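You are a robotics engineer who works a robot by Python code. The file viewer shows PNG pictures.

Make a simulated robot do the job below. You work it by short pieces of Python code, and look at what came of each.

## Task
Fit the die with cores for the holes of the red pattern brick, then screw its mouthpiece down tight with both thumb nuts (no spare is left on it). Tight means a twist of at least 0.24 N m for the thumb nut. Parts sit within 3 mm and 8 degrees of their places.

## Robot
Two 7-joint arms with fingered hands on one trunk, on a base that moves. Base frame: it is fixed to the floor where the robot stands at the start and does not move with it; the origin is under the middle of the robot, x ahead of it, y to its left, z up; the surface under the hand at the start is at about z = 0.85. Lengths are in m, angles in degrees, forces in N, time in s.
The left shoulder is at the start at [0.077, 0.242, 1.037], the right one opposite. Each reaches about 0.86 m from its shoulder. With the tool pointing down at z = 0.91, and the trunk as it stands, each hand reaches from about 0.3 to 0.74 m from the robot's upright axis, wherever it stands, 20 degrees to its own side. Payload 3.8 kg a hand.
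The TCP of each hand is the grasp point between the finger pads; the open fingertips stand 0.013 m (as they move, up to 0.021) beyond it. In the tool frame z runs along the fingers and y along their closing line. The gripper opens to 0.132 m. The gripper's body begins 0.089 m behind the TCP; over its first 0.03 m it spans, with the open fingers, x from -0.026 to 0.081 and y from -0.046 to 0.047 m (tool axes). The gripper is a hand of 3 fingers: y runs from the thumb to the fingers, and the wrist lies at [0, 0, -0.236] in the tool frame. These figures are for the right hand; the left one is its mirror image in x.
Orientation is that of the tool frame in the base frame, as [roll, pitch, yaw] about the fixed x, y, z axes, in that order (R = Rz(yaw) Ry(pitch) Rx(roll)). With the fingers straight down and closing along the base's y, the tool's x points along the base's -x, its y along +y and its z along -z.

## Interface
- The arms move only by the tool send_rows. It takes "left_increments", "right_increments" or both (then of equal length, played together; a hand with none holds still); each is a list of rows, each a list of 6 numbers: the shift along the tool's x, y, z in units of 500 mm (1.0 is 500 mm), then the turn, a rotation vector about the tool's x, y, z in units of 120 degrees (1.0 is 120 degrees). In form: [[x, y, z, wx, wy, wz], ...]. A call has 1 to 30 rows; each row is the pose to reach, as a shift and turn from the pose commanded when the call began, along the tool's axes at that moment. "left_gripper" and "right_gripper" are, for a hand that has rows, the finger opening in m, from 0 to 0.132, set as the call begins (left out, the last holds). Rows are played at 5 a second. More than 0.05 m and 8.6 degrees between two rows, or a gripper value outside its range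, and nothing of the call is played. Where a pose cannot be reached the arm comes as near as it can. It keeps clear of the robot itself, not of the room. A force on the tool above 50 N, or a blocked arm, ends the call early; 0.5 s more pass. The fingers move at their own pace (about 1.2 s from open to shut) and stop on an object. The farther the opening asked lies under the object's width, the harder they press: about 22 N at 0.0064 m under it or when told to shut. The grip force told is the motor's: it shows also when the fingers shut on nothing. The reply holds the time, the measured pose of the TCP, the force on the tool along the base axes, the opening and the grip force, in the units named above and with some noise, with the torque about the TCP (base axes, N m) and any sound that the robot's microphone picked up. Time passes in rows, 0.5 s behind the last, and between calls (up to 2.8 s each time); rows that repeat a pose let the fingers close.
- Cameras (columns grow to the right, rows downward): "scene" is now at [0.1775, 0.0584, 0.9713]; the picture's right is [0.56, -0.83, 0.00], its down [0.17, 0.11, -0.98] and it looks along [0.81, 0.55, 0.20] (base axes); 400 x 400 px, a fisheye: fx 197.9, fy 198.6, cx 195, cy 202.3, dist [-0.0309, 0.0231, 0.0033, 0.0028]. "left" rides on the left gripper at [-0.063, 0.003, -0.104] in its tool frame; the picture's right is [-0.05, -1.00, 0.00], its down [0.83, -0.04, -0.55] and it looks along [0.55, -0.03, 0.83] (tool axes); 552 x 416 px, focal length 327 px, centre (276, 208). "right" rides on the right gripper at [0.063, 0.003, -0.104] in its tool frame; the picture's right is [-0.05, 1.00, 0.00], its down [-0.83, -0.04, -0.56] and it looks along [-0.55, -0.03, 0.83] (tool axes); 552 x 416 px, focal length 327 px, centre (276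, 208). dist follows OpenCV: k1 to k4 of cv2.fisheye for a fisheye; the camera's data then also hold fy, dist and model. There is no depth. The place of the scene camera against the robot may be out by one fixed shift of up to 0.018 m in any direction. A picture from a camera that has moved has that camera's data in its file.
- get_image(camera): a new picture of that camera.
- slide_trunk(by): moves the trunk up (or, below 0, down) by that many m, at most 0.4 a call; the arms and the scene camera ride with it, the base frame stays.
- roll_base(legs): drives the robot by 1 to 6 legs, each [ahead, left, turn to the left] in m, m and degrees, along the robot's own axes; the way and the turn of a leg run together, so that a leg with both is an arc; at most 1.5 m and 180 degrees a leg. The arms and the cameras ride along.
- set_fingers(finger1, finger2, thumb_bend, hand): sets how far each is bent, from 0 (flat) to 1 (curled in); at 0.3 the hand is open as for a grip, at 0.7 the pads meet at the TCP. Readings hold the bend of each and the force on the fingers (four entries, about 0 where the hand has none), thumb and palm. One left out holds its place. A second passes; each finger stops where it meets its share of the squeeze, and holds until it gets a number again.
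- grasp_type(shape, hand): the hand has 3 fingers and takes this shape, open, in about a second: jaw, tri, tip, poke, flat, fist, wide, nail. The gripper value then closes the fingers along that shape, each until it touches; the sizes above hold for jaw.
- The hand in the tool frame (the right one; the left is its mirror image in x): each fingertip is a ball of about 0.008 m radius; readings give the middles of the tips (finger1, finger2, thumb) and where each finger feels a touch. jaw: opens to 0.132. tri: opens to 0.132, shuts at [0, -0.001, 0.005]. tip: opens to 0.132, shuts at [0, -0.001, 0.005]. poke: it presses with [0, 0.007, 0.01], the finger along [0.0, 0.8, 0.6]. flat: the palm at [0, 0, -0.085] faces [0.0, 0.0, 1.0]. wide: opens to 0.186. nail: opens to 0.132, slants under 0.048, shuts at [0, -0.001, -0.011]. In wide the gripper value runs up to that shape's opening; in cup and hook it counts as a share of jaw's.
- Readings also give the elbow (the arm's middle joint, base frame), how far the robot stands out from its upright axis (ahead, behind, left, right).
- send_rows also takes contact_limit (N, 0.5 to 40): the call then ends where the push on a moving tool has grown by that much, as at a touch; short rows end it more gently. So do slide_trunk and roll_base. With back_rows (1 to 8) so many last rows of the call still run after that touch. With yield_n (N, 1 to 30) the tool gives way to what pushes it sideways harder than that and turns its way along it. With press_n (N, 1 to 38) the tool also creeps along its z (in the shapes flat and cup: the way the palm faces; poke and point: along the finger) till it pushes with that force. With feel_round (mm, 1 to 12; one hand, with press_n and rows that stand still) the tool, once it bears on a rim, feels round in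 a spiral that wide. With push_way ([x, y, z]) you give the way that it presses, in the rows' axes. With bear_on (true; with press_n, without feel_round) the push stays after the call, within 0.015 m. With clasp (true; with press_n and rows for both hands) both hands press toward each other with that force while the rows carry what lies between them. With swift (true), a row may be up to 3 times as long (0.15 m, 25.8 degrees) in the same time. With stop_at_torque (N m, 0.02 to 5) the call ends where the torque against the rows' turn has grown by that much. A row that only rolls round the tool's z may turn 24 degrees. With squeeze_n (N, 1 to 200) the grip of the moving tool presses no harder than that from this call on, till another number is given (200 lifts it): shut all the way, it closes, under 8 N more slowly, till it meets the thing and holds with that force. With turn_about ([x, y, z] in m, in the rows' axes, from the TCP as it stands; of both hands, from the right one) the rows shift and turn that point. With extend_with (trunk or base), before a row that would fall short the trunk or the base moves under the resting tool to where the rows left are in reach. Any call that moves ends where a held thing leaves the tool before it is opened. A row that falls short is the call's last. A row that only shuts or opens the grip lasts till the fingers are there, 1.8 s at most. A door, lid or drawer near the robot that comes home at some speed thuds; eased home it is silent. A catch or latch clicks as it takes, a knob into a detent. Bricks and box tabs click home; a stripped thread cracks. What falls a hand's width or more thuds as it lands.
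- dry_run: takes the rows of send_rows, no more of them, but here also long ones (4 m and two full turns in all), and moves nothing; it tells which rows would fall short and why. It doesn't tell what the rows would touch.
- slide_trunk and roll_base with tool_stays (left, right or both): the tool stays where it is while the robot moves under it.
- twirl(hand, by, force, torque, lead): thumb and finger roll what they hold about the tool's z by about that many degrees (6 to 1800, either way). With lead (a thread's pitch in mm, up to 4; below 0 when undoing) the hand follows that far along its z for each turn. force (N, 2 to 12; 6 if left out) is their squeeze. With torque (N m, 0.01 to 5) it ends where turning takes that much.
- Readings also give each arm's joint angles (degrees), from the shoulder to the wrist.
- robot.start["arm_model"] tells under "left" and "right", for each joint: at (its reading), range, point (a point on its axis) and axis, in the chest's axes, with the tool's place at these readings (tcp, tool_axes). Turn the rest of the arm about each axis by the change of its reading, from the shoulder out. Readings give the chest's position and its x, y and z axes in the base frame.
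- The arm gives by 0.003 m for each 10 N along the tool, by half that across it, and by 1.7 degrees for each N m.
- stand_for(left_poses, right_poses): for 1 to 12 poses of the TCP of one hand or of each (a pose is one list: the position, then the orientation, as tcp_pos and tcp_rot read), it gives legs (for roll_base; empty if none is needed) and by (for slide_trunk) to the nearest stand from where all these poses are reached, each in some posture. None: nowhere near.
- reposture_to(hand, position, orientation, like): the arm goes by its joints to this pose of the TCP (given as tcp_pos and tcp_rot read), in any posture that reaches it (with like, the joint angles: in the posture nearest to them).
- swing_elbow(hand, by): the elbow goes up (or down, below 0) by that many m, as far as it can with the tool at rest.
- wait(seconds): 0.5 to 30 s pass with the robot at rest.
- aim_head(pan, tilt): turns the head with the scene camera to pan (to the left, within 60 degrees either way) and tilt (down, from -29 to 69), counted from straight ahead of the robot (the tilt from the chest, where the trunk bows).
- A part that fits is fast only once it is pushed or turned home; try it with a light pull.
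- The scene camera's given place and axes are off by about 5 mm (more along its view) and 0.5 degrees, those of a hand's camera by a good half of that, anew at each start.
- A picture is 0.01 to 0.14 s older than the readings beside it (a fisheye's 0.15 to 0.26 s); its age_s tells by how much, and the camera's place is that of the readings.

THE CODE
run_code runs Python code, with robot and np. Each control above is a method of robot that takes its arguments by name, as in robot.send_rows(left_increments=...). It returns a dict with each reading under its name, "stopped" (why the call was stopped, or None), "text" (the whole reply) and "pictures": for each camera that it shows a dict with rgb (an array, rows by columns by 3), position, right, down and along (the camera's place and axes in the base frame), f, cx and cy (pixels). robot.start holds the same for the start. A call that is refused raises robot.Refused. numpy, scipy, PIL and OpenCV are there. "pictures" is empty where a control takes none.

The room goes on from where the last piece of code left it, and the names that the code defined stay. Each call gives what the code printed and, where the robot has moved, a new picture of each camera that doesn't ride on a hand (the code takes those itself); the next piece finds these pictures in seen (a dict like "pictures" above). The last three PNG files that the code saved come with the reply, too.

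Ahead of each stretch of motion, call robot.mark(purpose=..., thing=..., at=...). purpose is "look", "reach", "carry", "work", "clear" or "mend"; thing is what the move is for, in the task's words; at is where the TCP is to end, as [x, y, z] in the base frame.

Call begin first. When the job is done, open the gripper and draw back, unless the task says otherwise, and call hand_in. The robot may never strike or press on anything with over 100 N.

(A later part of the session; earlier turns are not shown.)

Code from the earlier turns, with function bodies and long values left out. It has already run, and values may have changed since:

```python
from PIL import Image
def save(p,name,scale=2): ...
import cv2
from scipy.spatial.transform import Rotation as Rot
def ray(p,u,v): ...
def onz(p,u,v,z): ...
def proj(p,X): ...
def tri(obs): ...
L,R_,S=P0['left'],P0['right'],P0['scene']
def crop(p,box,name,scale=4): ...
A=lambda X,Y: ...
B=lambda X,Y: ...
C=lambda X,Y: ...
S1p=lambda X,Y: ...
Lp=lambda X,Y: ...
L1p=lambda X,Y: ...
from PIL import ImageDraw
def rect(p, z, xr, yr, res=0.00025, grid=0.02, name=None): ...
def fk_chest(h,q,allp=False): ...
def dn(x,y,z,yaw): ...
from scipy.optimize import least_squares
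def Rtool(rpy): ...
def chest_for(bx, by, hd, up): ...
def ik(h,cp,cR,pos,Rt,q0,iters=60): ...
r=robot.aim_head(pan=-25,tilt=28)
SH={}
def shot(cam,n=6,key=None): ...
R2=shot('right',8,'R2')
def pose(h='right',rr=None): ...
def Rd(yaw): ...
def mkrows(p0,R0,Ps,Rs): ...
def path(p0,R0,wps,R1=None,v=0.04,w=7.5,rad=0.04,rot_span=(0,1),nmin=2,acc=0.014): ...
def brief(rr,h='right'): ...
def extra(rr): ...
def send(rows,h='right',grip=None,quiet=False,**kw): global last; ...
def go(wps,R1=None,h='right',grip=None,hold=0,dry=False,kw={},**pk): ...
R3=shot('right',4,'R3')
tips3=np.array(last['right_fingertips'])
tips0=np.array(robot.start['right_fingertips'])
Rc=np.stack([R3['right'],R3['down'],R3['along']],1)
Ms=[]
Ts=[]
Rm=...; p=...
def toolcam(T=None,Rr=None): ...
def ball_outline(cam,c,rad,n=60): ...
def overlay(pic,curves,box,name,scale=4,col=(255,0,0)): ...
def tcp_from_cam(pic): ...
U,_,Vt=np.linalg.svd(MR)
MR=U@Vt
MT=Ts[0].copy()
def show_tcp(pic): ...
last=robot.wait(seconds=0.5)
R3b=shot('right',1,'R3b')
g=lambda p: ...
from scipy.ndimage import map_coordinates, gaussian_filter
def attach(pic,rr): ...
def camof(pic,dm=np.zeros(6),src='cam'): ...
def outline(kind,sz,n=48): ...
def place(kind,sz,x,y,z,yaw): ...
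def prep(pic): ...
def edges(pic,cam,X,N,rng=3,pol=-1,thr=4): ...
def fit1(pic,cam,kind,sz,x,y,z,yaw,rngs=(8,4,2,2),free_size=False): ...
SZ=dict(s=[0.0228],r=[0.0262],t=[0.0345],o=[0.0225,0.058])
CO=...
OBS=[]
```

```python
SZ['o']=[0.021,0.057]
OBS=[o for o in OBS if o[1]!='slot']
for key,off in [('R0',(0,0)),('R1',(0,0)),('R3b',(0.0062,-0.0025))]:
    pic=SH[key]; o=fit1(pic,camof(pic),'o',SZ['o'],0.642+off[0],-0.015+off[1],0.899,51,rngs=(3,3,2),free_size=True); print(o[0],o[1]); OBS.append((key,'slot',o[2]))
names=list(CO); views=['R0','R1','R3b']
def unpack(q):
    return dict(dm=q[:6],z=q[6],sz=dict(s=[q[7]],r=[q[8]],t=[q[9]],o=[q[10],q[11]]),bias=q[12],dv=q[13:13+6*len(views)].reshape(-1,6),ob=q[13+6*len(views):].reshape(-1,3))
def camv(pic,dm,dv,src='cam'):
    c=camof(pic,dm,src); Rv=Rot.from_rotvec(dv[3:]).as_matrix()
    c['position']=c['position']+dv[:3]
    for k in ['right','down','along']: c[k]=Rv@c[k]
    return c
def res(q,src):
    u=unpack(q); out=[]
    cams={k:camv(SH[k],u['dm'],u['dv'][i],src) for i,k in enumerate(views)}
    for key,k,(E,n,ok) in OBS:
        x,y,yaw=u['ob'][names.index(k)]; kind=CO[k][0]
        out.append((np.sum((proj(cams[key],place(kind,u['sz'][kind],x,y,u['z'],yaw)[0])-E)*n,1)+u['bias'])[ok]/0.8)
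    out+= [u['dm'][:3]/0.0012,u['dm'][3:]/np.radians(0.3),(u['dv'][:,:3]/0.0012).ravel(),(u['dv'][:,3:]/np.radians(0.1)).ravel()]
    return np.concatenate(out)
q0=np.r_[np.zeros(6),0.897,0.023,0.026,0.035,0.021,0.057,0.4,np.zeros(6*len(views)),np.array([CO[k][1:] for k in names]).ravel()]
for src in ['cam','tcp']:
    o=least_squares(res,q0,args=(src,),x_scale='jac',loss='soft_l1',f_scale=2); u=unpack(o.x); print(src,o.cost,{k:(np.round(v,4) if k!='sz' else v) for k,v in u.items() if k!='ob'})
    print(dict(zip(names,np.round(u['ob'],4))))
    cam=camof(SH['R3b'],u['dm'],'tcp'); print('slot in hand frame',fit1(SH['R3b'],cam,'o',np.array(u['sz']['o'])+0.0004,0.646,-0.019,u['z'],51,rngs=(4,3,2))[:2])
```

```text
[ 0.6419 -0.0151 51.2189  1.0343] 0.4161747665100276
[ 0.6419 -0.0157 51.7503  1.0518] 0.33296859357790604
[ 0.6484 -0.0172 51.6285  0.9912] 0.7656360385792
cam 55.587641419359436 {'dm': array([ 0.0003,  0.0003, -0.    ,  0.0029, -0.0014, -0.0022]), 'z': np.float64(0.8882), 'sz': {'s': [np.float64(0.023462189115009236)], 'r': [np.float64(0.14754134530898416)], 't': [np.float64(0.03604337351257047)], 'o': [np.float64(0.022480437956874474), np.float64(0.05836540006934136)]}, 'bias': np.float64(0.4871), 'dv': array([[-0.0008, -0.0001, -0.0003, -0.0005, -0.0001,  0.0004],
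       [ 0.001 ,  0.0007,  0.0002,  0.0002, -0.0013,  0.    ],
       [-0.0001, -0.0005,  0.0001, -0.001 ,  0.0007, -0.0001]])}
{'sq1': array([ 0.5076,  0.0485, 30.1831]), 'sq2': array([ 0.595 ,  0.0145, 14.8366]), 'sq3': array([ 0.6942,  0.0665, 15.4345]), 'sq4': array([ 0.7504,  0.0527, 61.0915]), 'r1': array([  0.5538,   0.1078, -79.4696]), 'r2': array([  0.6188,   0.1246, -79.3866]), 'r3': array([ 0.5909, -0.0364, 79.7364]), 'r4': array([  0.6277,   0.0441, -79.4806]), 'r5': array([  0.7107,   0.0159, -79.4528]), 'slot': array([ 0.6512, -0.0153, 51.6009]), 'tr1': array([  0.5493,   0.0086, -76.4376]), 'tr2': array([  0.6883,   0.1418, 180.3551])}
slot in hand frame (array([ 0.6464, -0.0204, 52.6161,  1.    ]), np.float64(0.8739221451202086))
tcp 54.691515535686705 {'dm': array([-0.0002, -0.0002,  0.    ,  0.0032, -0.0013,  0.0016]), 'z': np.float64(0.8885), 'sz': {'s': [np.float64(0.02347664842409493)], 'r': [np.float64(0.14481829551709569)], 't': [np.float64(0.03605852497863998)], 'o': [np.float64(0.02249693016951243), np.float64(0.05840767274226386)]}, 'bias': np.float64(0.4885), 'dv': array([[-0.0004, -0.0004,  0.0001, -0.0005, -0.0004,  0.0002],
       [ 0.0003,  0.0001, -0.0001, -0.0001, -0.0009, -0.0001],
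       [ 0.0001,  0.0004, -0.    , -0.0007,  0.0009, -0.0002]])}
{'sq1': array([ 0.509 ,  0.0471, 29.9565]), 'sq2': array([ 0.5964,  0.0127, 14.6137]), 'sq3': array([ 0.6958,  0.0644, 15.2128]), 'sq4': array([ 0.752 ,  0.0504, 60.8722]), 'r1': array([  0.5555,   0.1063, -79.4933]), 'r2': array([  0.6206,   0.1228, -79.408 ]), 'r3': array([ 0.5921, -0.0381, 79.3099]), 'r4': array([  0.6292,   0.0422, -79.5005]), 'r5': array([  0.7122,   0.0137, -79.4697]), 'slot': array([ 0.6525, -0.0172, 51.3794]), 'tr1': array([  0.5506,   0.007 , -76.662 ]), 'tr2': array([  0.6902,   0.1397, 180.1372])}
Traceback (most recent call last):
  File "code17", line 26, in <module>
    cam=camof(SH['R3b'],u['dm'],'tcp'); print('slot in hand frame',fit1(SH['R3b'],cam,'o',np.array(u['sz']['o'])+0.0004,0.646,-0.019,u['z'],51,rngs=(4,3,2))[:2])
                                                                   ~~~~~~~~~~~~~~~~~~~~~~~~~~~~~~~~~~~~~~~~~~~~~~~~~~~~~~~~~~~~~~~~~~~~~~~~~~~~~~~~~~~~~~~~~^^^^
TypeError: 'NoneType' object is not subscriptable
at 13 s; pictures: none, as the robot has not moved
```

```python
SZ=dict(s=[0.0238],r=[0.0272],t=[0.0365],o=[0.0225,0.0588])
for k,v in zip(names,u['ob']): CO[k][1:]=[v[0],v[1],v[2] if CO[k][0]!='r' else 0]
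def fit1(pic,cam,kind,sz,x,y,z,yaw,rngs=(8,4,2,2),free_size=False):
    par=np.array([x,y,yaw,1.0])
    for rg in rngs:
        X,N=place(kind,np.array(sz)*par[3],par[0],par[1],z,par[2]); E,n,ok=edges(pic,cam,X,N,rg)
        if ok.sum()<12: return None
        f=lambda q:np.r_[np.sum((proj(cam,place(kind,np.array(sz)*q[3],q[0],q[1],z,q[2])[0])-E)*n,1)[ok],(q[2]-yaw)*(0.01 if kind!='r' else 100),(q[3]-1)*(1 if free_size and rg<=2 else 1000)]
        o=least_squares(f,par,loss='soft_l1',f_scale=0.3,x_scale=[1e-3,1e-3,3,0.05]); par=o.x
    ok=ok.copy(); ok[np.where(ok)[0][np.abs(o.fun[:-2])>1]]=False
    return par,np.sqrt(np.mean(o.fun[:-2]**2)),(E,n,ok)
OBS=[]
for key in views:
    pic=SH[key]; cam=camv(pic,u['dm'],u['dv'][views.index(key)],'tcp')
    for k,(kind,x,y,yaw) in CO.items():
        if key=='R3b' and k in('r2','r4','sq1','tr1'): continue
        o=fit1(pic,cam,kind,SZ[kind],x,y,0.8885,yaw,rngs=(2.5,2,1.5),free_size=True)
        if o is not None: OBS.append((key,k,o[2]))
res0=res
res=lambda q,src:np.r_[res0(q,src),[unpack(q)['ob'][i,2]*100 for i,k in enumerate(names) if CO[k][0]=='r']]
q0=np.r_[np.zeros(6),0.889,0.0235,0.027,0.036,0.0225,0.058,0.4,np.zeros(6*len(views)),np.array([CO[k][1:] for k in names]).ravel()]
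for src in ['cam','tcp']:
    o=least_squares(res,q0,args=(src,),x_scale='jac',loss='soft_l1',f_scale=2); u=unpack(o.x); print(src,o.cost,{k:(np.round(v,4) if k!='sz' else v) for k,v in u.items() if k!='ob'})
    cov=np.linalg.inv(o.jac.T@o.jac); print('sd',np.sqrt(np.diag(cov))[:13])
    print(dict(zip(names,np.round(u['ob'],4))))
    cam=camof(SH['R3b'],u['dm'],'tcp'); print('slot in hand frame',fit1(SH['R3b'],cam,'o',np.array(u['sz']['o'])+0.0004,0.652,-0.0175,u['z'],51,rngs=(4,3,2))[:2])
# finger joint places (side faces of finger 1 at x=+0.021)
def onx(cam,u_,v_,x):
    d=ray(cam,u_,v_); return cam['position']+d*(x-cam['position'][0])/d[0]
tc=toolcam()
print(onx(tc,419,147,0.0215),onx(tc,513,205,0.023),onx(tc,151,196,0.0105),onx(tc,43,260,0.012))
```

```text
cam 45.94610835711292 {'dm': array([ 0.0003,  0.0003, -0.    ,  0.0022, -0.002 , -0.0022]), 'z': np.float64(0.8883), 'sz': {'s': [np.float64(0.02342815809141274)], 'r': [np.float64(0.02636545607085184)], 't': [np.float64(0.03599635076926424)], 'o': [np.float64(0.022467126308557375), np.float64(0.058348340595219594)]}, 'bias': np.float64(0.5048), 'dv': array([[-0.0008, -0.    , -0.0003, -0.0004,  0.0003,  0.0004],
       [ 0.001 ,  0.0005,  0.0002,  0.0006, -0.001 ,  0.0001],
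       [-0.0001, -0.0005,  0.0001, -0.0005, -0.0001, -0.0003]])}
sd [0.0011 0.0011 0.0012 0.0017 0.0018 0.0046 0.0022 0.0002 0.0002 0.0004 0.0002 0.0004 0.058 ]
{'sq1': array([ 0.5077,  0.0489, 30.1798]), 'sq2': array([ 0.5951,  0.0148, 14.8357]), 'sq3': array([ 0.6943,  0.0669, 15.424 ]), 'sq4': array([ 0.7506,  0.0531, 60.898 ]), 'r1': array([ 0.5541,  0.1083, -0.    ]), 'r2': array([0.6191, 0.125 , 0.    ]), 'r3': array([ 0.5911, -0.036 ,  0.    ]), 'r4': array([0.6278, 0.0446, 0.    ]), 'r5': array([0.7108, 0.0163, 0.    ]), 'slot': array([ 0.6513, -0.015 , 51.5504]), 'tr1': array([  0.5494,   0.0089, -76.4485]), 'tr2': array([  0.6885,   0.1422, 180.3947])}
slot in hand frame (array([ 0.6518, -0.017 , 51.4419,  1.0004]), np.float64(0.3042640967599276))
tcp 45.14638012893718 {'dm': array([-0.0003, -0.0002,  0.    ,  0.0026, -0.0018,  0.0016]), 'z': np.float64(0.8886), 'sz': {'s': [np.float64(0.02344534861699806)], 'r': [np.float64(0.026382978897547864)], 't': [np.float64(0.03601593619285284)], 'o': [np.float64(0.022487568217797623), np.float64(0.058392822645396)]}, 'bias': np.float64(0.5043), 'dv': array([[-0.0003, -0.0003,  0.0002, -0.0004, -0.    ,  0.0001],
       [ 0.0003, -0.    , -0.0001,  0.0002, -0.0006, -0.0001],
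       [ 0.0001,  0.0004, -0.0001, -0.0003,  0.0002, -0.0003]])}
sd [0.0011 0.0011 0.0012 0.0017 0.0018 0.0045 0.0022 0.0002 0.0002 0.0004 0.0002 0.0004 0.058 ]
{'sq1': array([ 0.5091,  0.0475, 29.9562]), 'sq2': array([ 0.5964,  0.013 , 14.6168]), 'sq3': array([ 0.6959,  0.0647, 15.2075]), 'sq4': array([ 0.7522,  0.0507, 60.6882]), 'r1': array([ 0.5557,  0.1067, -0.    ]), 'r2': array([0.6208, 0.1232, 0.    ]), 'r3': array([ 0.5923, -0.0378,  0.    ]), 'r4': array([0.6293, 0.0427, 0.    ]), 'r5': array([0.7123, 0.014 , 0.    ]), 'slot': array([ 0.6526, -0.017 , 51.3348]), 'tr1': array([  0.5507,   0.0073, -76.6692]), 'tr2': array([  0.6904,   0.1401, 180.1807])}
slot in hand frame (array([ 0.6527, -0.0172, 51.2337,  1.0002]), np.float64(0.25314936684956213))
[ 0.0215  0.0442 -0.0123] [ 0.023   0.0509 -0.0469] [ 0.0105 -0.0391 -0.0156] [ 0.012  -0.0551 -0.0458]
at 13 s; pictures: none, as the robot has not moved
```

```python
DM=u['dm'].copy(); ZT=0.8885
SZ=dict(s=[0.02345],r=[0.0264],t=[0.036],o=[0.0225,0.0584])
for k,v in zip(names,u['ob']): CO[k][1:]=[v[0],v[1],v[2] if CO[k][0]!='r' else 0]
robot.mark(purpose="reach",thing="slot core",at=[0.6527,-0.0172,0.8845])
go([[0.6527,-0.0172,0.925],[0.6527,-0.0172,0.8845]],Rd(231.3),grip=0.034,v=0.02,rad=0.02)
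R4=attach(shot('right',3,'R4'),last); save(R4,'a.png'); show_tcp(R4); print(last['right_fingertips'])
for z in (0.885,0.8885,0.892):
    cam=camof(R4,DM,'tcp'); o=fit1(R4,cam,'o',np.array(SZ['o'])+0.0003,0.6527,-0.0172,z,51.3,rngs=(10,5,3,2),free_size=True); print(z,o[:2])
```

```text
tcp_pos [0.6493, -0.015, 0.8969] | tcp_rot [179.0, 1.0, -128.9] | wrist_force [-6.2, 1.0, 33.8] | ft_torque [0.62, 0.37, 0.12] | width 0.0356 | grasp_force 0.1 | finger forces [0.0, 32.6, 0.0, 0.1, 0.1, 0.0] | joint angles [69.3, 114.0, -95.0, 94.0, 112.9, -57.0, -101.3] | t=14.9 stopped=None
right joints allow a turn about the tool's z of: [270.0, -70.0]
cam->tcp [ 0.6496 -0.0145  0.8969] [ 179.17    0.98 -128.96] 0.035
[[0.0118, 0.0249, 0.0048], [-0.0121, 0.0225, 0.0003], [0.0005, -0.0257, 0.0037]]
Traceback (most recent call last):
  File "code19", line 9, in <module>
    cam=camof(R4,DM,'tcp'); o=fit1(R4,cam,'o',np.array(SZ['o'])+0.0003,0.6527,-0.0172,z,51.3,rngs=(10,5,3,2),free_size=True); print(z,o[:2])
                                                                                                                                      ~^^^^
TypeError: 'NoneType' object is not subscriptable
at 15 s; pictures: scene, a.png
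```

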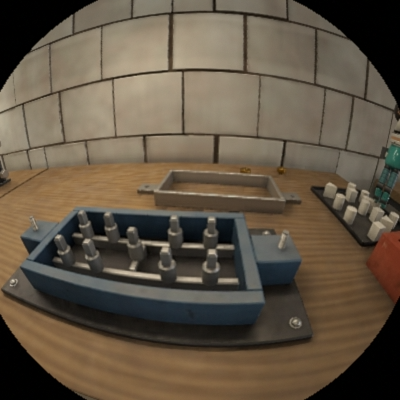

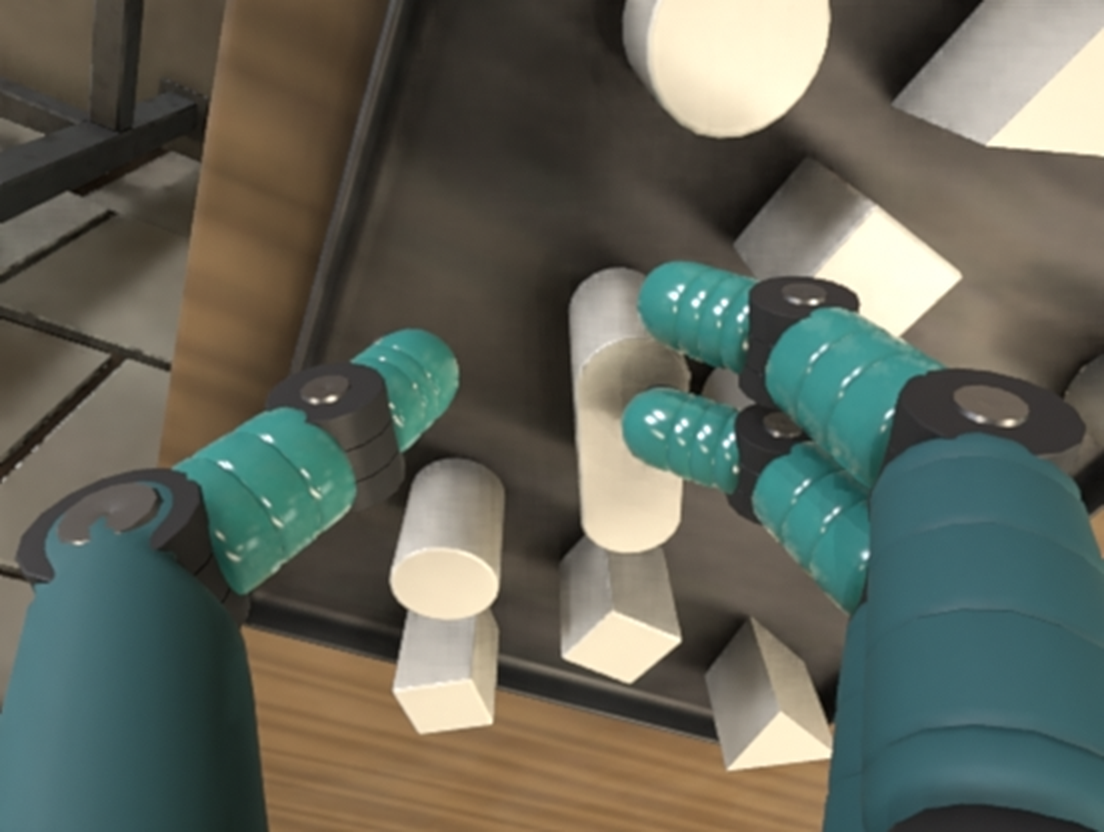

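```python
cam=camof(R4,DM,'tcp')
rect(cam,ZT,(0.56,0.78),(-0.1,0.16),name='b.png')
overlay(R4,[proj(cam,place(v[0],SZ[v[0]],v[1],v[2],ZT,v[3])[0]) for k,v in CO.items()],(0,0,552,416),'a.png',2)
print(last['text'])
```

```text
clock: 14.9
left_tcp_pos: [-0.0546, 0.5782, 1.3401]
left_tcp_rot: [-179.8, -0.1, -127.5]
left_wrist_force: [0.4, -1.2, 0.4]
left_ft_torque: [0.01, 0.03, -0.01]
left_width: 0.132
left_grasp_force: 0.1
left_shape: jaw
left_bend: [0.3, 0.3, 0.3]
left_finger forces: [0.1, 0.1, 0.0, 0.1, 0.0, 0.2]
left_fingertips: [[-0.0117, 0.0744, 0.0053], [0.0113, 0.074, 0.0052], [-0.0001, -0.0749, 0.0037]]
left_joint angles: [-1.2, 147.2, 39.3, 79.4, 146.2, -110.7, 116.7]
left_elbow: [-0.2862, 0.4474, 1.4468]
right_tcp_pos: [0.6493, -0.015, 0.8969]
right_tcp_rot: [179.0, 1.0, -128.9]
right_wrist_force: [-6.2, 1.0, 33.8]
right_ft_torque: [0.62, 0.37, 0.12]
right_width: 0.0356
right_grasp_force: 0.1
right_shape: jaw
right_bend: [0.6, 0.64, 0.6]
right_finger forces: [0.0, 32.6, 0.0, 0.1, 0.1, 0.0]
right_fingertips: [[0.0118, 0.0249, 0.0048], [-0.0121, 0.0225, 0.0003], [0.0005, -0.0257, 0.0037]]
right_touch: [-, [-0.0078, 0.0197, 0.0095], -]
right_joint angles: [69.3, 114.0, -95.0, 94.0, 112.9, -57.0, -101.3]
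right_elbow: [0.4392, -0.1648, 1.2821]
right joints allow a turn about the tool's z of: [270.0, -70.0]
trunk travel left (down, up): [-0.474, 0.007]
robot x, y, heading: [-0.0185, 0.1443, 52.6]
stands out: [0.412, 0.28, 0.484, 0.689]
chest position: [-0.027, 0.1312, 1.1783]
chest axes: [[0.6031, 0.7828, -0.1533], [-0.7924, 0.61, -0.0027], [0.0914, 0.1231, 0.9882]]
head pan, tilt: [-24.9, 28.0]
at 15 s; pictures: b.png, a.png
```

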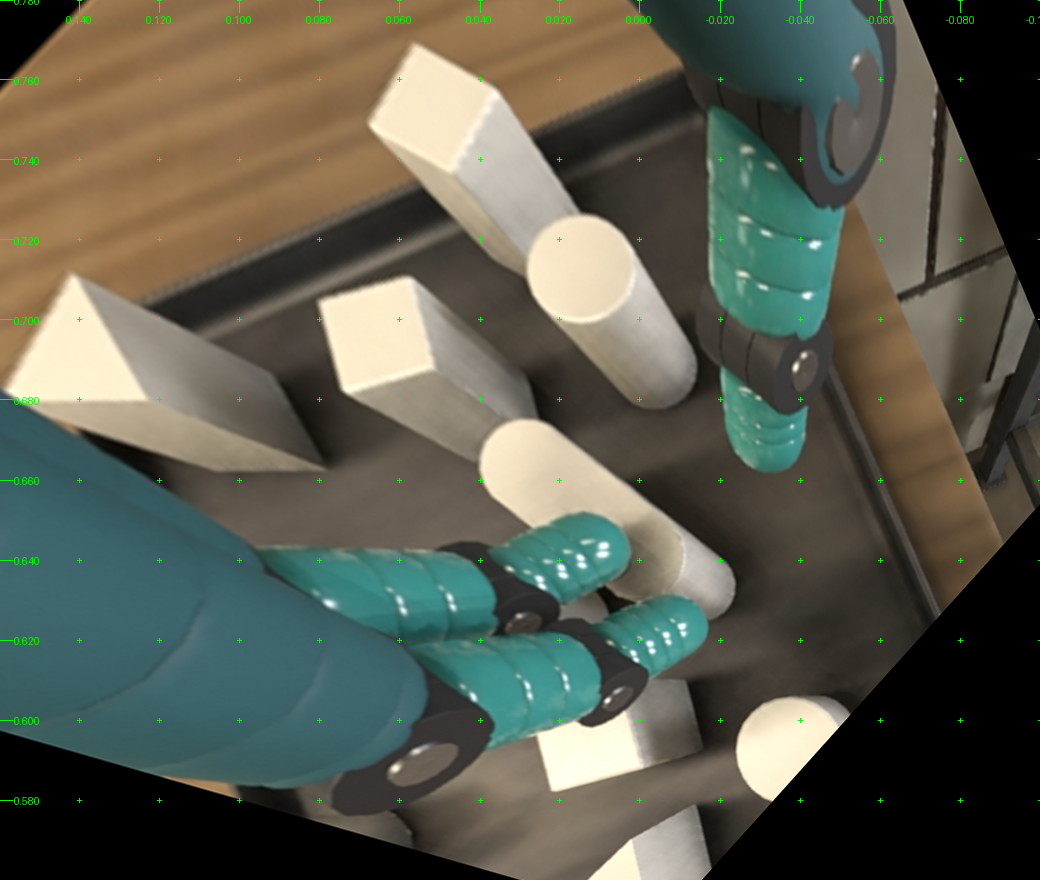

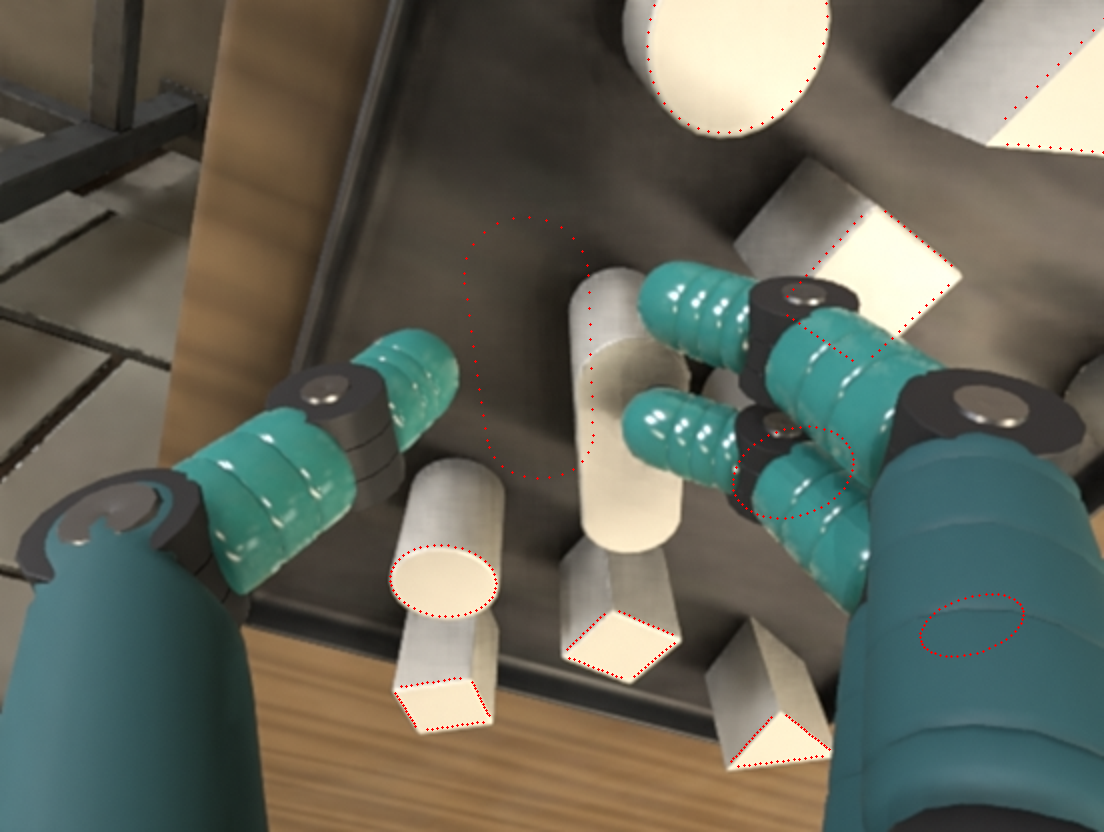

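```python
o=fit1(R4,cam,'o',np.array(SZ['o'])+0.0003,0.6535,0.014,ZT,51.3,rngs=(6,4,3,2)); print(o[:2])
CO['slot'][1:]=list(o[0][:3])
def sdf(kind,x,y,yaw,P):
    c,s=np.cos(np.radians(yaw)),np.sin(np.radians(yaw)); d=P[:,:2]-[x,y]; q=np.stack([d[:,0]*c+d[:,1]*s,-d[:,0]*s+d[:,1]*c],1); sz=SZ[kind]
    if kind=='r': return np.linalg.norm(q,axis=1)-sz[0]/2
    if kind=='o': q=np.abs(q); q[:,0]=np.maximum(q[:,0]-(sz[1]-sz[0])/2,0); return np.linalg.norm(q,axis=1)-sz[0]/2
    if kind=='s': q=np.abs(q)-sz[0]/2; return np.linalg.norm(np.maximum(q,0),axis=1)+np.minimum(q.max(1),0)
    ap=sz[0]/2/np.tan(np.pi/3); return np.max([q@[np.cos(a),np.sin(a)] for a in np.radians([0,120,240])],0)-ap
def finger_spheres(w):
    out=[]
    for x,sg in [(0.012,1),(-0.012,1),(0,-1)]:
        t=np.array([x,sg*(w/2+0.008),0.005]); k=t+[0,sg*0.016,-0.016]; m=t+[0,sg*0.030,-0.05]
        for a in np.linspace(0,1,6): out.append(np.r_[t+(k-t)*a,0.0085+0.0015*a])
        for a in np.linspace(0.2,1,5): out.append(np.r_[k+(m-k)*a,0.0105])
    return np.array(out)
def clearance(x,y,z,psi,w,obs,ztop):
    F=finger_spheres(w); P=F[:,:3]@Rd(psi).T+[x,y,z]; best=(1,None)
    for k,(kind,ox,oy,yaw) in obs.items():
        d=sdf(kind,ox,oy,yaw,P); dz=P[:,2]-ztop
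        c=(np.where(dz>0,np.hypot(np.maximum(d,0),dz),d)-F[:,3]).min()
        if c<best[0]: best=(c,k)
    return round(best[0]*1000,1),best[1]
def options(k,gone=(),slack=0.011,step=15):
    kind,x,y,yaw=CO[k]; obs={n:v for n,v in CO.items() if n!=k and n not in gone}
    ps=np.arange(90,300,step) if kind=='r' else [p for p in (yaw%90)+np.arange(0,360,90) if 60<p<300 and (kind=='s' or abs(np.sin(np.radians(p-yaw)))<0.1)]
    return [(round(float(p)),)+clearance(x,y,ZT-0.004,p,SZ[kind][0]+slack,obs,ZT) for p in ps]
for k in ['slot','r3','r4','r1','r2','r5','sq1','sq2','sq3','sq4']: print(k,options(k))
print('sq2 after r3',options('sq2',['r3'])); print('r4 after',options('r4',['r3','sq2'])); print('slot after',options('slot',['r3','r4']),options('slot',['r3','sq2','r4']))
```

```text
(array([ 0.653 ,  0.0143, 52.5381,  1.0001]), np.float64(0.4141529256256318))
slot [(233, np.float64(-16.1), 'r4')]
r3 [(90, np.float64(7.1), 'slot'), (105, np.float64(0.6), 'slot'), (120, np.float64(1.1), 'slot'), (135, np.float64(-2.6), 'sq2'), (150, np.float64(-7.2), 'sq2'), (165, np.float64(-8.8), 'sq2'), (180, np.float64(-5.7), 'sq2'), (195, np.float64(-8.8), 'sq2'), (210, np.float64(-6.4), 'sq2'), (225, np.float64(-4.7), 'tr1'), (240, np.float64(-1.5), 'tr1'), (255, np.float64(4.2), 'tr1'), (270, np.float64(12.7), 'tr1'), (285, np.float64(8.3), 'slot')]
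r4 [(90, np.float64(-17.8), 'slot'), (105, np.float64(-9.5), 'slot'), (120, np.float64(-9.2), 'sq2'), (135, np.float64(-10.1), 'sq2'), (150, np.float64(-7.2), 'sq2'), (165, np.float64(-0.5), 'sq2'), (180, np.float64(-6.4), 'slot'), (195, np.float64(-10.6), 'slot'), (210, np.float64(-14.9), 'slot'), (225, np.float64(-17.1), 'slot'), (240, np.float64(-17.1), 'slot'), (255, np.float64(-14.2), 'slot'), (270, np.float64(-6.4), 'slot'), (285, np.float64(-12.6), 'sq2')]
r1 [(90, np.float64(1.9), 'r2'), (105, np.float64(5.3), 'r2'), (120, np.float64(1.9), 'r2'), (135, np.float64(5.4), 'r2'), (150, np.float64(12.4), 'sq1'), (165, np.float64(16.1), 'tr1'), (180, np.float64(22.8), 'tr1'), (195, np.float64(31.7), 'tr1'), (210, np.float64(34.9), 'r4'), (225, np.float64(30.9), 'r4'), (240, np.float64(24.6), 'r2'), (255, np.float64(14.3), 'r2'), (270, np.float64(6.2), 'r2'), (285, np.float64(3.3), 'r2')]
r2 [(90, np.float64(6.2), 'r1'), (105, np.float64(3.3), 'r1'), (120, np.float64(6.9), 'r1'), (135, np.float64(11.6), 'tr2'), (150, np.float64(18.3), 'tr2'), (165, np.float64(21.3), 'r4'), (180, np.float64(16.2), 'r4'), (195, np.float64(16.8), 'r4'), (210, np.float64(22.8), 'r4'), (225, np.float64(19.9), 'tr2'), (240, np.float64(13.1), 'r1'), (255, np.float64(4.7), 'r1'), (270, np.float64(1.9), 'r1'), (285, np.float64(5.3), 'r1')]
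r5 [(90, np.float64(-3.7), 'slot'), (105, np.float64(-4.4), 'sq4'), (120, np.float64(-6.9), 'sq4'), (135, np.float64(-3.4), 'sq4'), (150, np.float64(-5.9), 'sq4'), (165, np.float64(-6.3), 'sq4'), (180, np.float64(-6.0), 'sq3'), (195, np.float64(-5.4), 'sq3'), (210, np.float64(-6.0), 'sq3'), (225, np.float64(-6.1), 'slot'), (240, np.float64(-7.7), 'slot'), (255, np.float64(-4.2), 'slot'), (270, np.float64(-8.2), 'slot'), (285, np.float64(-5.2), 'slot')]
sq1 [(120, np.float64(3.9), 'tr1'), (210, np.float64(3.0), 'tr1'), (300, np.float64(10.1), 'tr1')]
sq2 [(105, np.float64(-10.9), 'r4'), (195, np.float64(-2.2), 'r3'), (285, np.float64(-7.3), 'tr1')]
sq3 [(105, np.float64(-0.5), 'sq4'), (195, np.float64(-5.3), 'r5'), (285, np.float64(-5.1), 'slot')]
sq4 [(61, np.float64(1.8), 'sq3'), (151, np.float64(-0.5), 'r5'), (241, np.float64(-4.6), 'sq3')]
sq2 after r3 [(105, np.float64(-10.9), 'r4'), (195, np.float64(6.0), 'r4'), (285, np.float64(-7.3), 'tr1')]
r4 after [(90, np.float64(-17.8), 'slot'), (105, np.float64(-9.5), 'slot'), (120, np.float64(-1.8), 'slot'), (135, np.float64(5.8), 'slot'), (150, np.float64(11.7), 'sq3'), (165, np.float64(2.7), 'slot'), (180, np.float64(-6.4), 'slot'), (195, np.float64(-10.6), 'slot'), (210, np.float64(-14.9), 'slot'), (225, np.float64(-17.1), 'slot'), (240, np.float64(-17.1), 'slot'), (255, np.float64(-14.2), 'slot'), (270, np.float64(-6.4), 'slot'), (285, np.float64(2.5), 'slot')]
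slot after [(233, np.float64(1.3), 'sq2')] [(233, np.float64(14.2), 'r5')]
at 15 s; pictures: none, as the robot has not moved
```

```python
robot.mark(purpose="mend",thing="slot core (lift the finger off it)",at=[0.65,-0.015,0.935])
kind,x,y,yaw=CO['sq1']
p0,R0=pose()
# the commanded pose lies 12 mm below the reading, as the finger presses
pc=np.array([0.6527,-0.0172,0.8845]); Rc_=Rd(231.3)
Ps,Rs=path(pc,Rc_,[[0.6527,-0.0172,0.95],[x+0.02,y-0.01,0.95],[x,y,0.925]],Rd(yaw+180),rad=0.035,rot_span=(0.2,0.95),v=0.035)
send(mkrows(pc,Rc_,Ps,Rs))
def look(key,ks=None,show=True,rngs=(5,3,2)):
    pic=attach(shot('right',2,key),last); cam=camof(pic,DM,'tcp'); cur=[]; out={}
    for k,v in CO.items():
        if k in GONE: continue
        cur.append(proj(cam,place(v[0],SZ[v[0]],v[1],v[2],ZT,v[3])[0]))
        if ks and k not in ks: continue
        o=fit1(pic,cam,v[0],np.array(SZ[v[0]])+0.0004,v[1],v[2],ZT,v[3],rngs=rngs)
        if o is not None: out[k]=o; print(k,o[0][:3],'d mm',np.round((o[0][:2]-v[1:3])*1000,1),'rms %.2f n %d'%(o[1],o[2][2].sum()))
    if show: overlay(pic,cur,(0,0,552,416),'a.png',2)
    return out
GONE=set()
o=look('R5'); show_tcp(SH['R5'])
```

```text
tcp_pos [0.5104, 0.0485, 0.9251] | tcp_rot [-179.7, 0.3, -150.2] | wrist_force [-0.2, -0.1, -0.1] | ft_torque [-0.04, 0.03, 0.01] | width 0.0334 | grasp_force 0.0 | finger forces [0.0, 0.1, 0.0, 0.0, 0.0, 0.0] | joint angles [71.9, 122.7, -87.2, 129.4, 97.0, -60.4, -45.9] | t=17.3 stopped=None
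right joints allow a turn about the tool's z of: [220.0, -120.0]
sq1 [ 0.5096  0.0473 30.4018] d mm [ 0.5 -0.1] rms 0.59 n 48
sq3 [ 0.6978  0.0652 15.3414] d mm [1.9 0.5] rms 0.66 n 47
sq4 [ 0.7543  0.0508 59.3317] d mm [2.1 0.1] rms 0.54 n 48
r1 [ 0.5567  0.1072 -0.    ] d mm [0.9 0.5] rms 0.54 n 44
r2 [0.6223 0.1241 0.    ] d mm [1.4 0.8] rms 0.64 n 43
r3 [ 0.5934 -0.0389 -0.    ] d mm [ 1.1 -1.1] rms 0.64 n 44
r4 [0.6308 0.0426 0.    ] d mm [ 1.5 -0.1] rms 0.53 n 44
slot [ 0.6539  0.0145 51.1086] d mm [1.  0.1] rms 0.31 n 26
tr1 [  0.551    0.0064 -76.5498] d mm [ 0.3 -0.9] rms 0.67 n 21
tr2 [  0.6928   0.1408 180.8098] d mm [2.4 0.6] rms 0.47 n 48
cam->tcp [0.5103 0.0493 0.9246] [-179.74    0.24 -150.37] 0.047
at 17 s; pictures: scene, a.png
```

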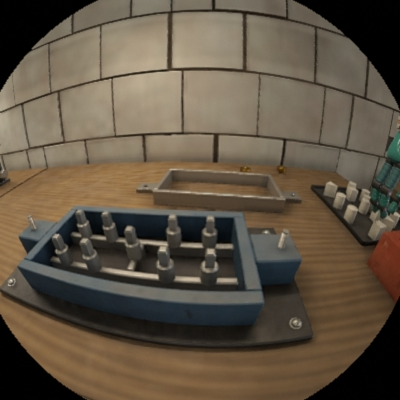

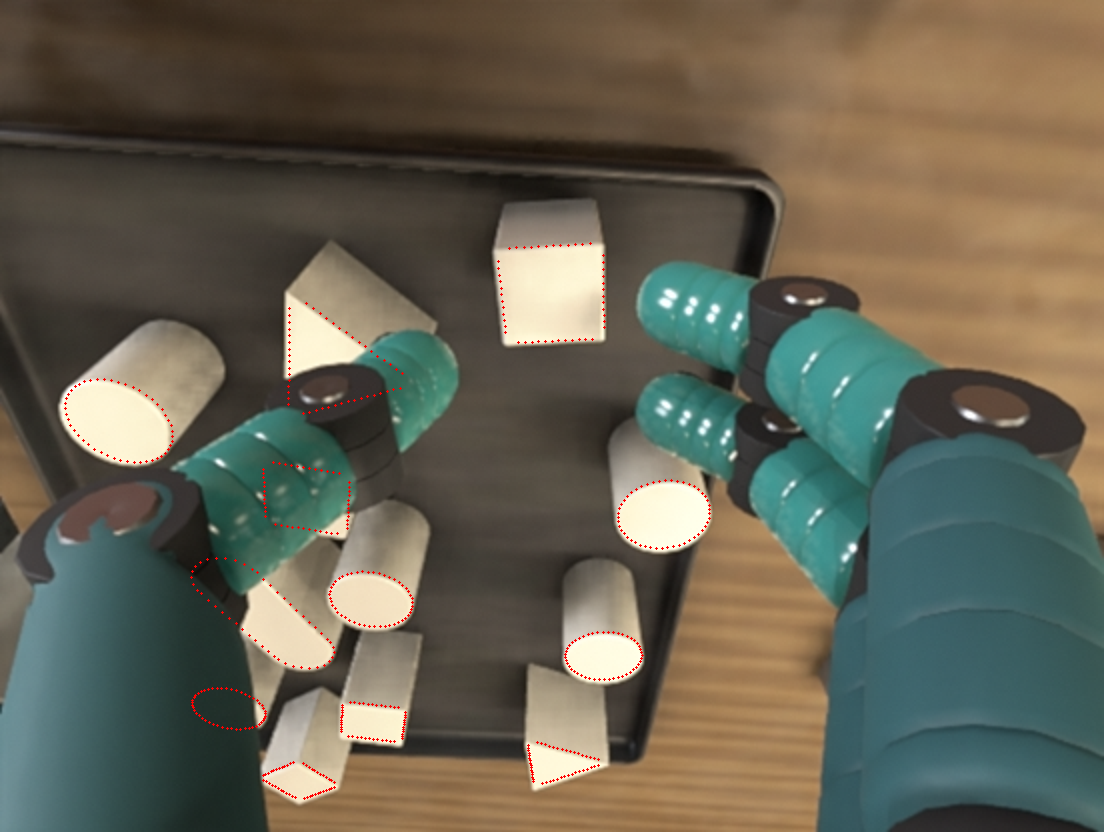

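```python
ZT=0.889
robot.mark(purpose="reach",thing="square core",at=[0.5094,0.0474,0.885])
go([[0.5094,0.0474,0.885]],Rd(210.2),v=0.015,kw=dict(contact_limit=5))
o=look('R6',['sq1'])
```

```text
tcp_pos [0.5086, 0.0465, 0.8834] | tcp_rot [179.6, -0.3, -149.9] | wrist_force [-0.3, 0.2, -0.8] | ft_torque [-0.01, 0.0, -0.03] | width 0.0334 | grasp_force 0.1 | finger forces [0.0, 0.0, 0.1, 0.1, 0.0, 0.0] | joint angles [67.9, 118.8, -90.7, 128.0, 92.7, -53.9, -44.5] | t=19.3 stopped=None
right joints allow a turn about the tool's z of: [210.0, -120.0]
sq1 [ 0.5091  0.0469 30.0109] d mm [-0.1 -0.5] rms 0.25 n 48
at 19 s; pictures: scene, a.png
```

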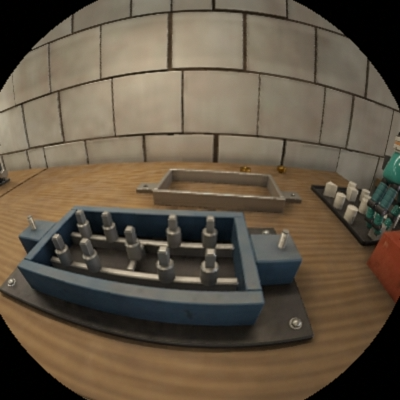

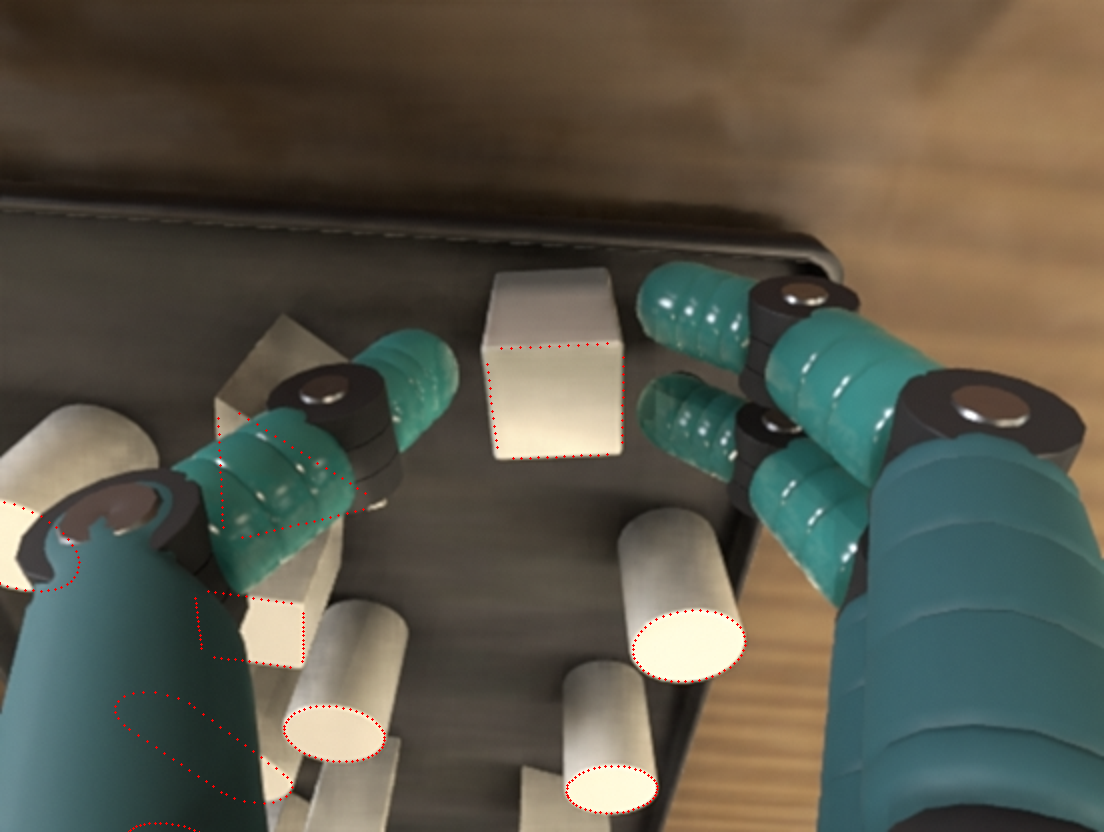

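```python
CMD={'right':(np.array([0.5081,0.0464,0.8849]),Rtool([179.7,-0.3,-149.7]))}
def sendP(Ps,Rs,h='right',grip=None,**kw):
    p0,R0=CMD[h]; rr=send(mkrows(p0,R0,Ps,Rs),h,grip,**kw)
    if rr['stopped'] or 'press_n' in kw or 'yield_n' in kw: CMD[h]=pose(h)
    else: CMD[h]=(np.array(Ps[-1]),Rs[-1])
    return rr
def go(wps,R1=None,h='right',grip=None,hold=0,dry=False,kw={},**pk):
    p0,R0=CMD[h]; Ps,Rs=path(p0,R0,wps,R1,**pk); Ps=list(Ps)+[Ps[-1]]*hold; Rs=list(Rs)+[Rs[-1]]*hold
    if dry: print(len(Ps),robot.dry_run(**{h+'_increments':mkrows(p0,R0,Ps,Rs)})['text']); return
    return sendP(Ps,Rs,h,grip,**kw)
def still(n=1,h='right',grip=None,**kw):
    p0,R0=CMD[h]; return sendP([p0]*n,[R0]*n,h,grip,**kw)
still(1,grip=0.0,squeeze_n=16)
print(last['right_fingertips'],last.get('right_touch'))
o=look('R7',['sq1'])
```

```text
tcp_pos [0.5086, 0.0466, 0.8835] | tcp_rot [179.6, -0.2, -149.9] | wrist_force [0.2, 0.2, 0.0] | ft_torque [0.01, 0.0, -0.01] | width 0.0187 | grasp_force 16.5 | finger forces [7.8, 7.4, 0.0, 0.1, 15.4, 0.0] | joint angles [67.9, 118.8, -90.7, 128.0, 92.7, -53.9, -44.5] | t=20.7 stopped=None
right joints allow a turn about the tool's z of: [210.0, -120.0]
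[[0.0117, 0.0178, 0.0057], [-0.0117, 0.0177, 0.0047], [-0.0003, -0.0181, 0.0041]] [[0.0106, 0.0118, 0.0047], [-0.0104, 0.0121, 0.0055], [0.0, -0.0119, 0.0037]]
sq1 [ 0.5097  0.0466 29.5714] d mm [ 0.6 -0.9] rms 0.36 n 31
at 21 s; pictures: scene, a.png
```

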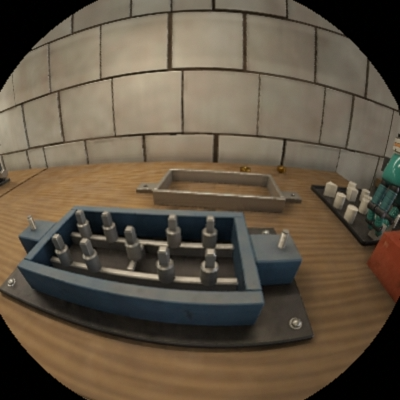

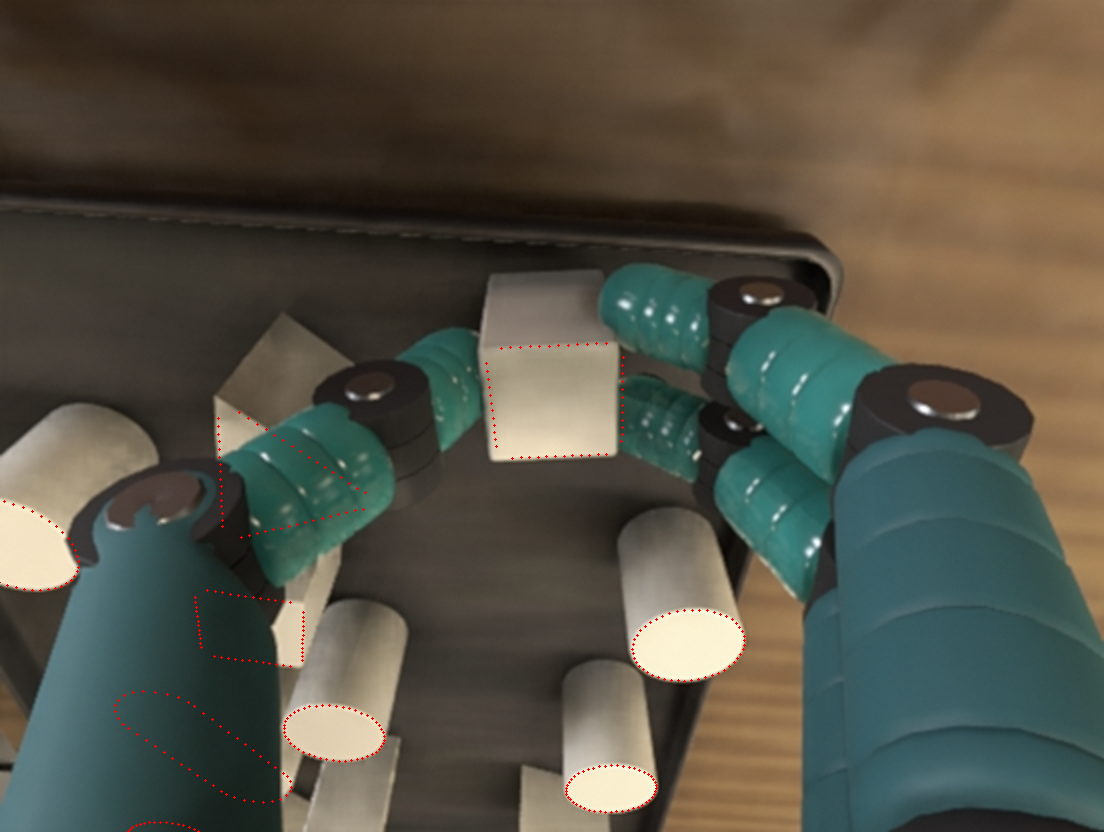

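```python
GONE.add('sq1')
robot.mark(purpose="carry",thing="square core",at=[0.253,0.532,0.94])
p0=CMD['right'][0]
wp=[[p0[0],p0[1],0.99],[0.36,0.33,1.02],[0.253,0.532,1.0]]
go(wp,Rd(293),dry=True,rad=0.06,rot_span=(0.1,0.95))
go(wp,Rd(293),rad=0.06,rot_span=(0.1,0.95))
R8=attach(shot('right',3,'R8'),last); save(R8,'a.png'); show_tcp(R8); print(last['right_fingertips'],last.get('right_touch'))
S8=shot('scene',3,'S8'); crop(S8,(0,100,330,300),'b.png',4)
rect(camof(R8,DM,'tcp'),0.925,(0.15,0.36),(0.42,0.66),res=0.0002,name='c.png');
```

```text
19 every row is in reach
right fingertips at the last pose, as now bent (base frame): [[0.242, 0.515, 0.995], [0.233, 0.537, 0.995], [0.271, 0.54, 0.996]]
tcp_pos [0.2534, 0.5318, 0.9982] | tcp_rot [179.9, 0.2, -67.1] | wrist_force [0.3, -0.3, -0.4] | ft_torque [-0.02, 0.02, 0.0] | width 0.0182 | grasp_force 16.0 | finger forces [7.6, 7.3, 0.1, 0.0, 14.9, 0.0] | joint angles [102.3, 28.6, -74.3, 79.1, 96.0, -90.5, -78.8] | t=25.0 stopped=None
right joints allow a turn about the tool's z of: [250.0, -90.0]
cam->tcp [0.2524 0.5326 0.9983] [-179.94    0.12  -67.06] 0.047
[[0.0117, 0.0166, 0.0047], [-0.0117, 0.0177, 0.0047], [-0.0003, -0.0181, 0.0041]] [[0.0087, 0.0124, 0.0039], [-0.0112, 0.0118, 0.005], [-0.0003, -0.0118, 0.0037]]
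at 25 s; pictures: scene, a.png, b.png, c.png
```

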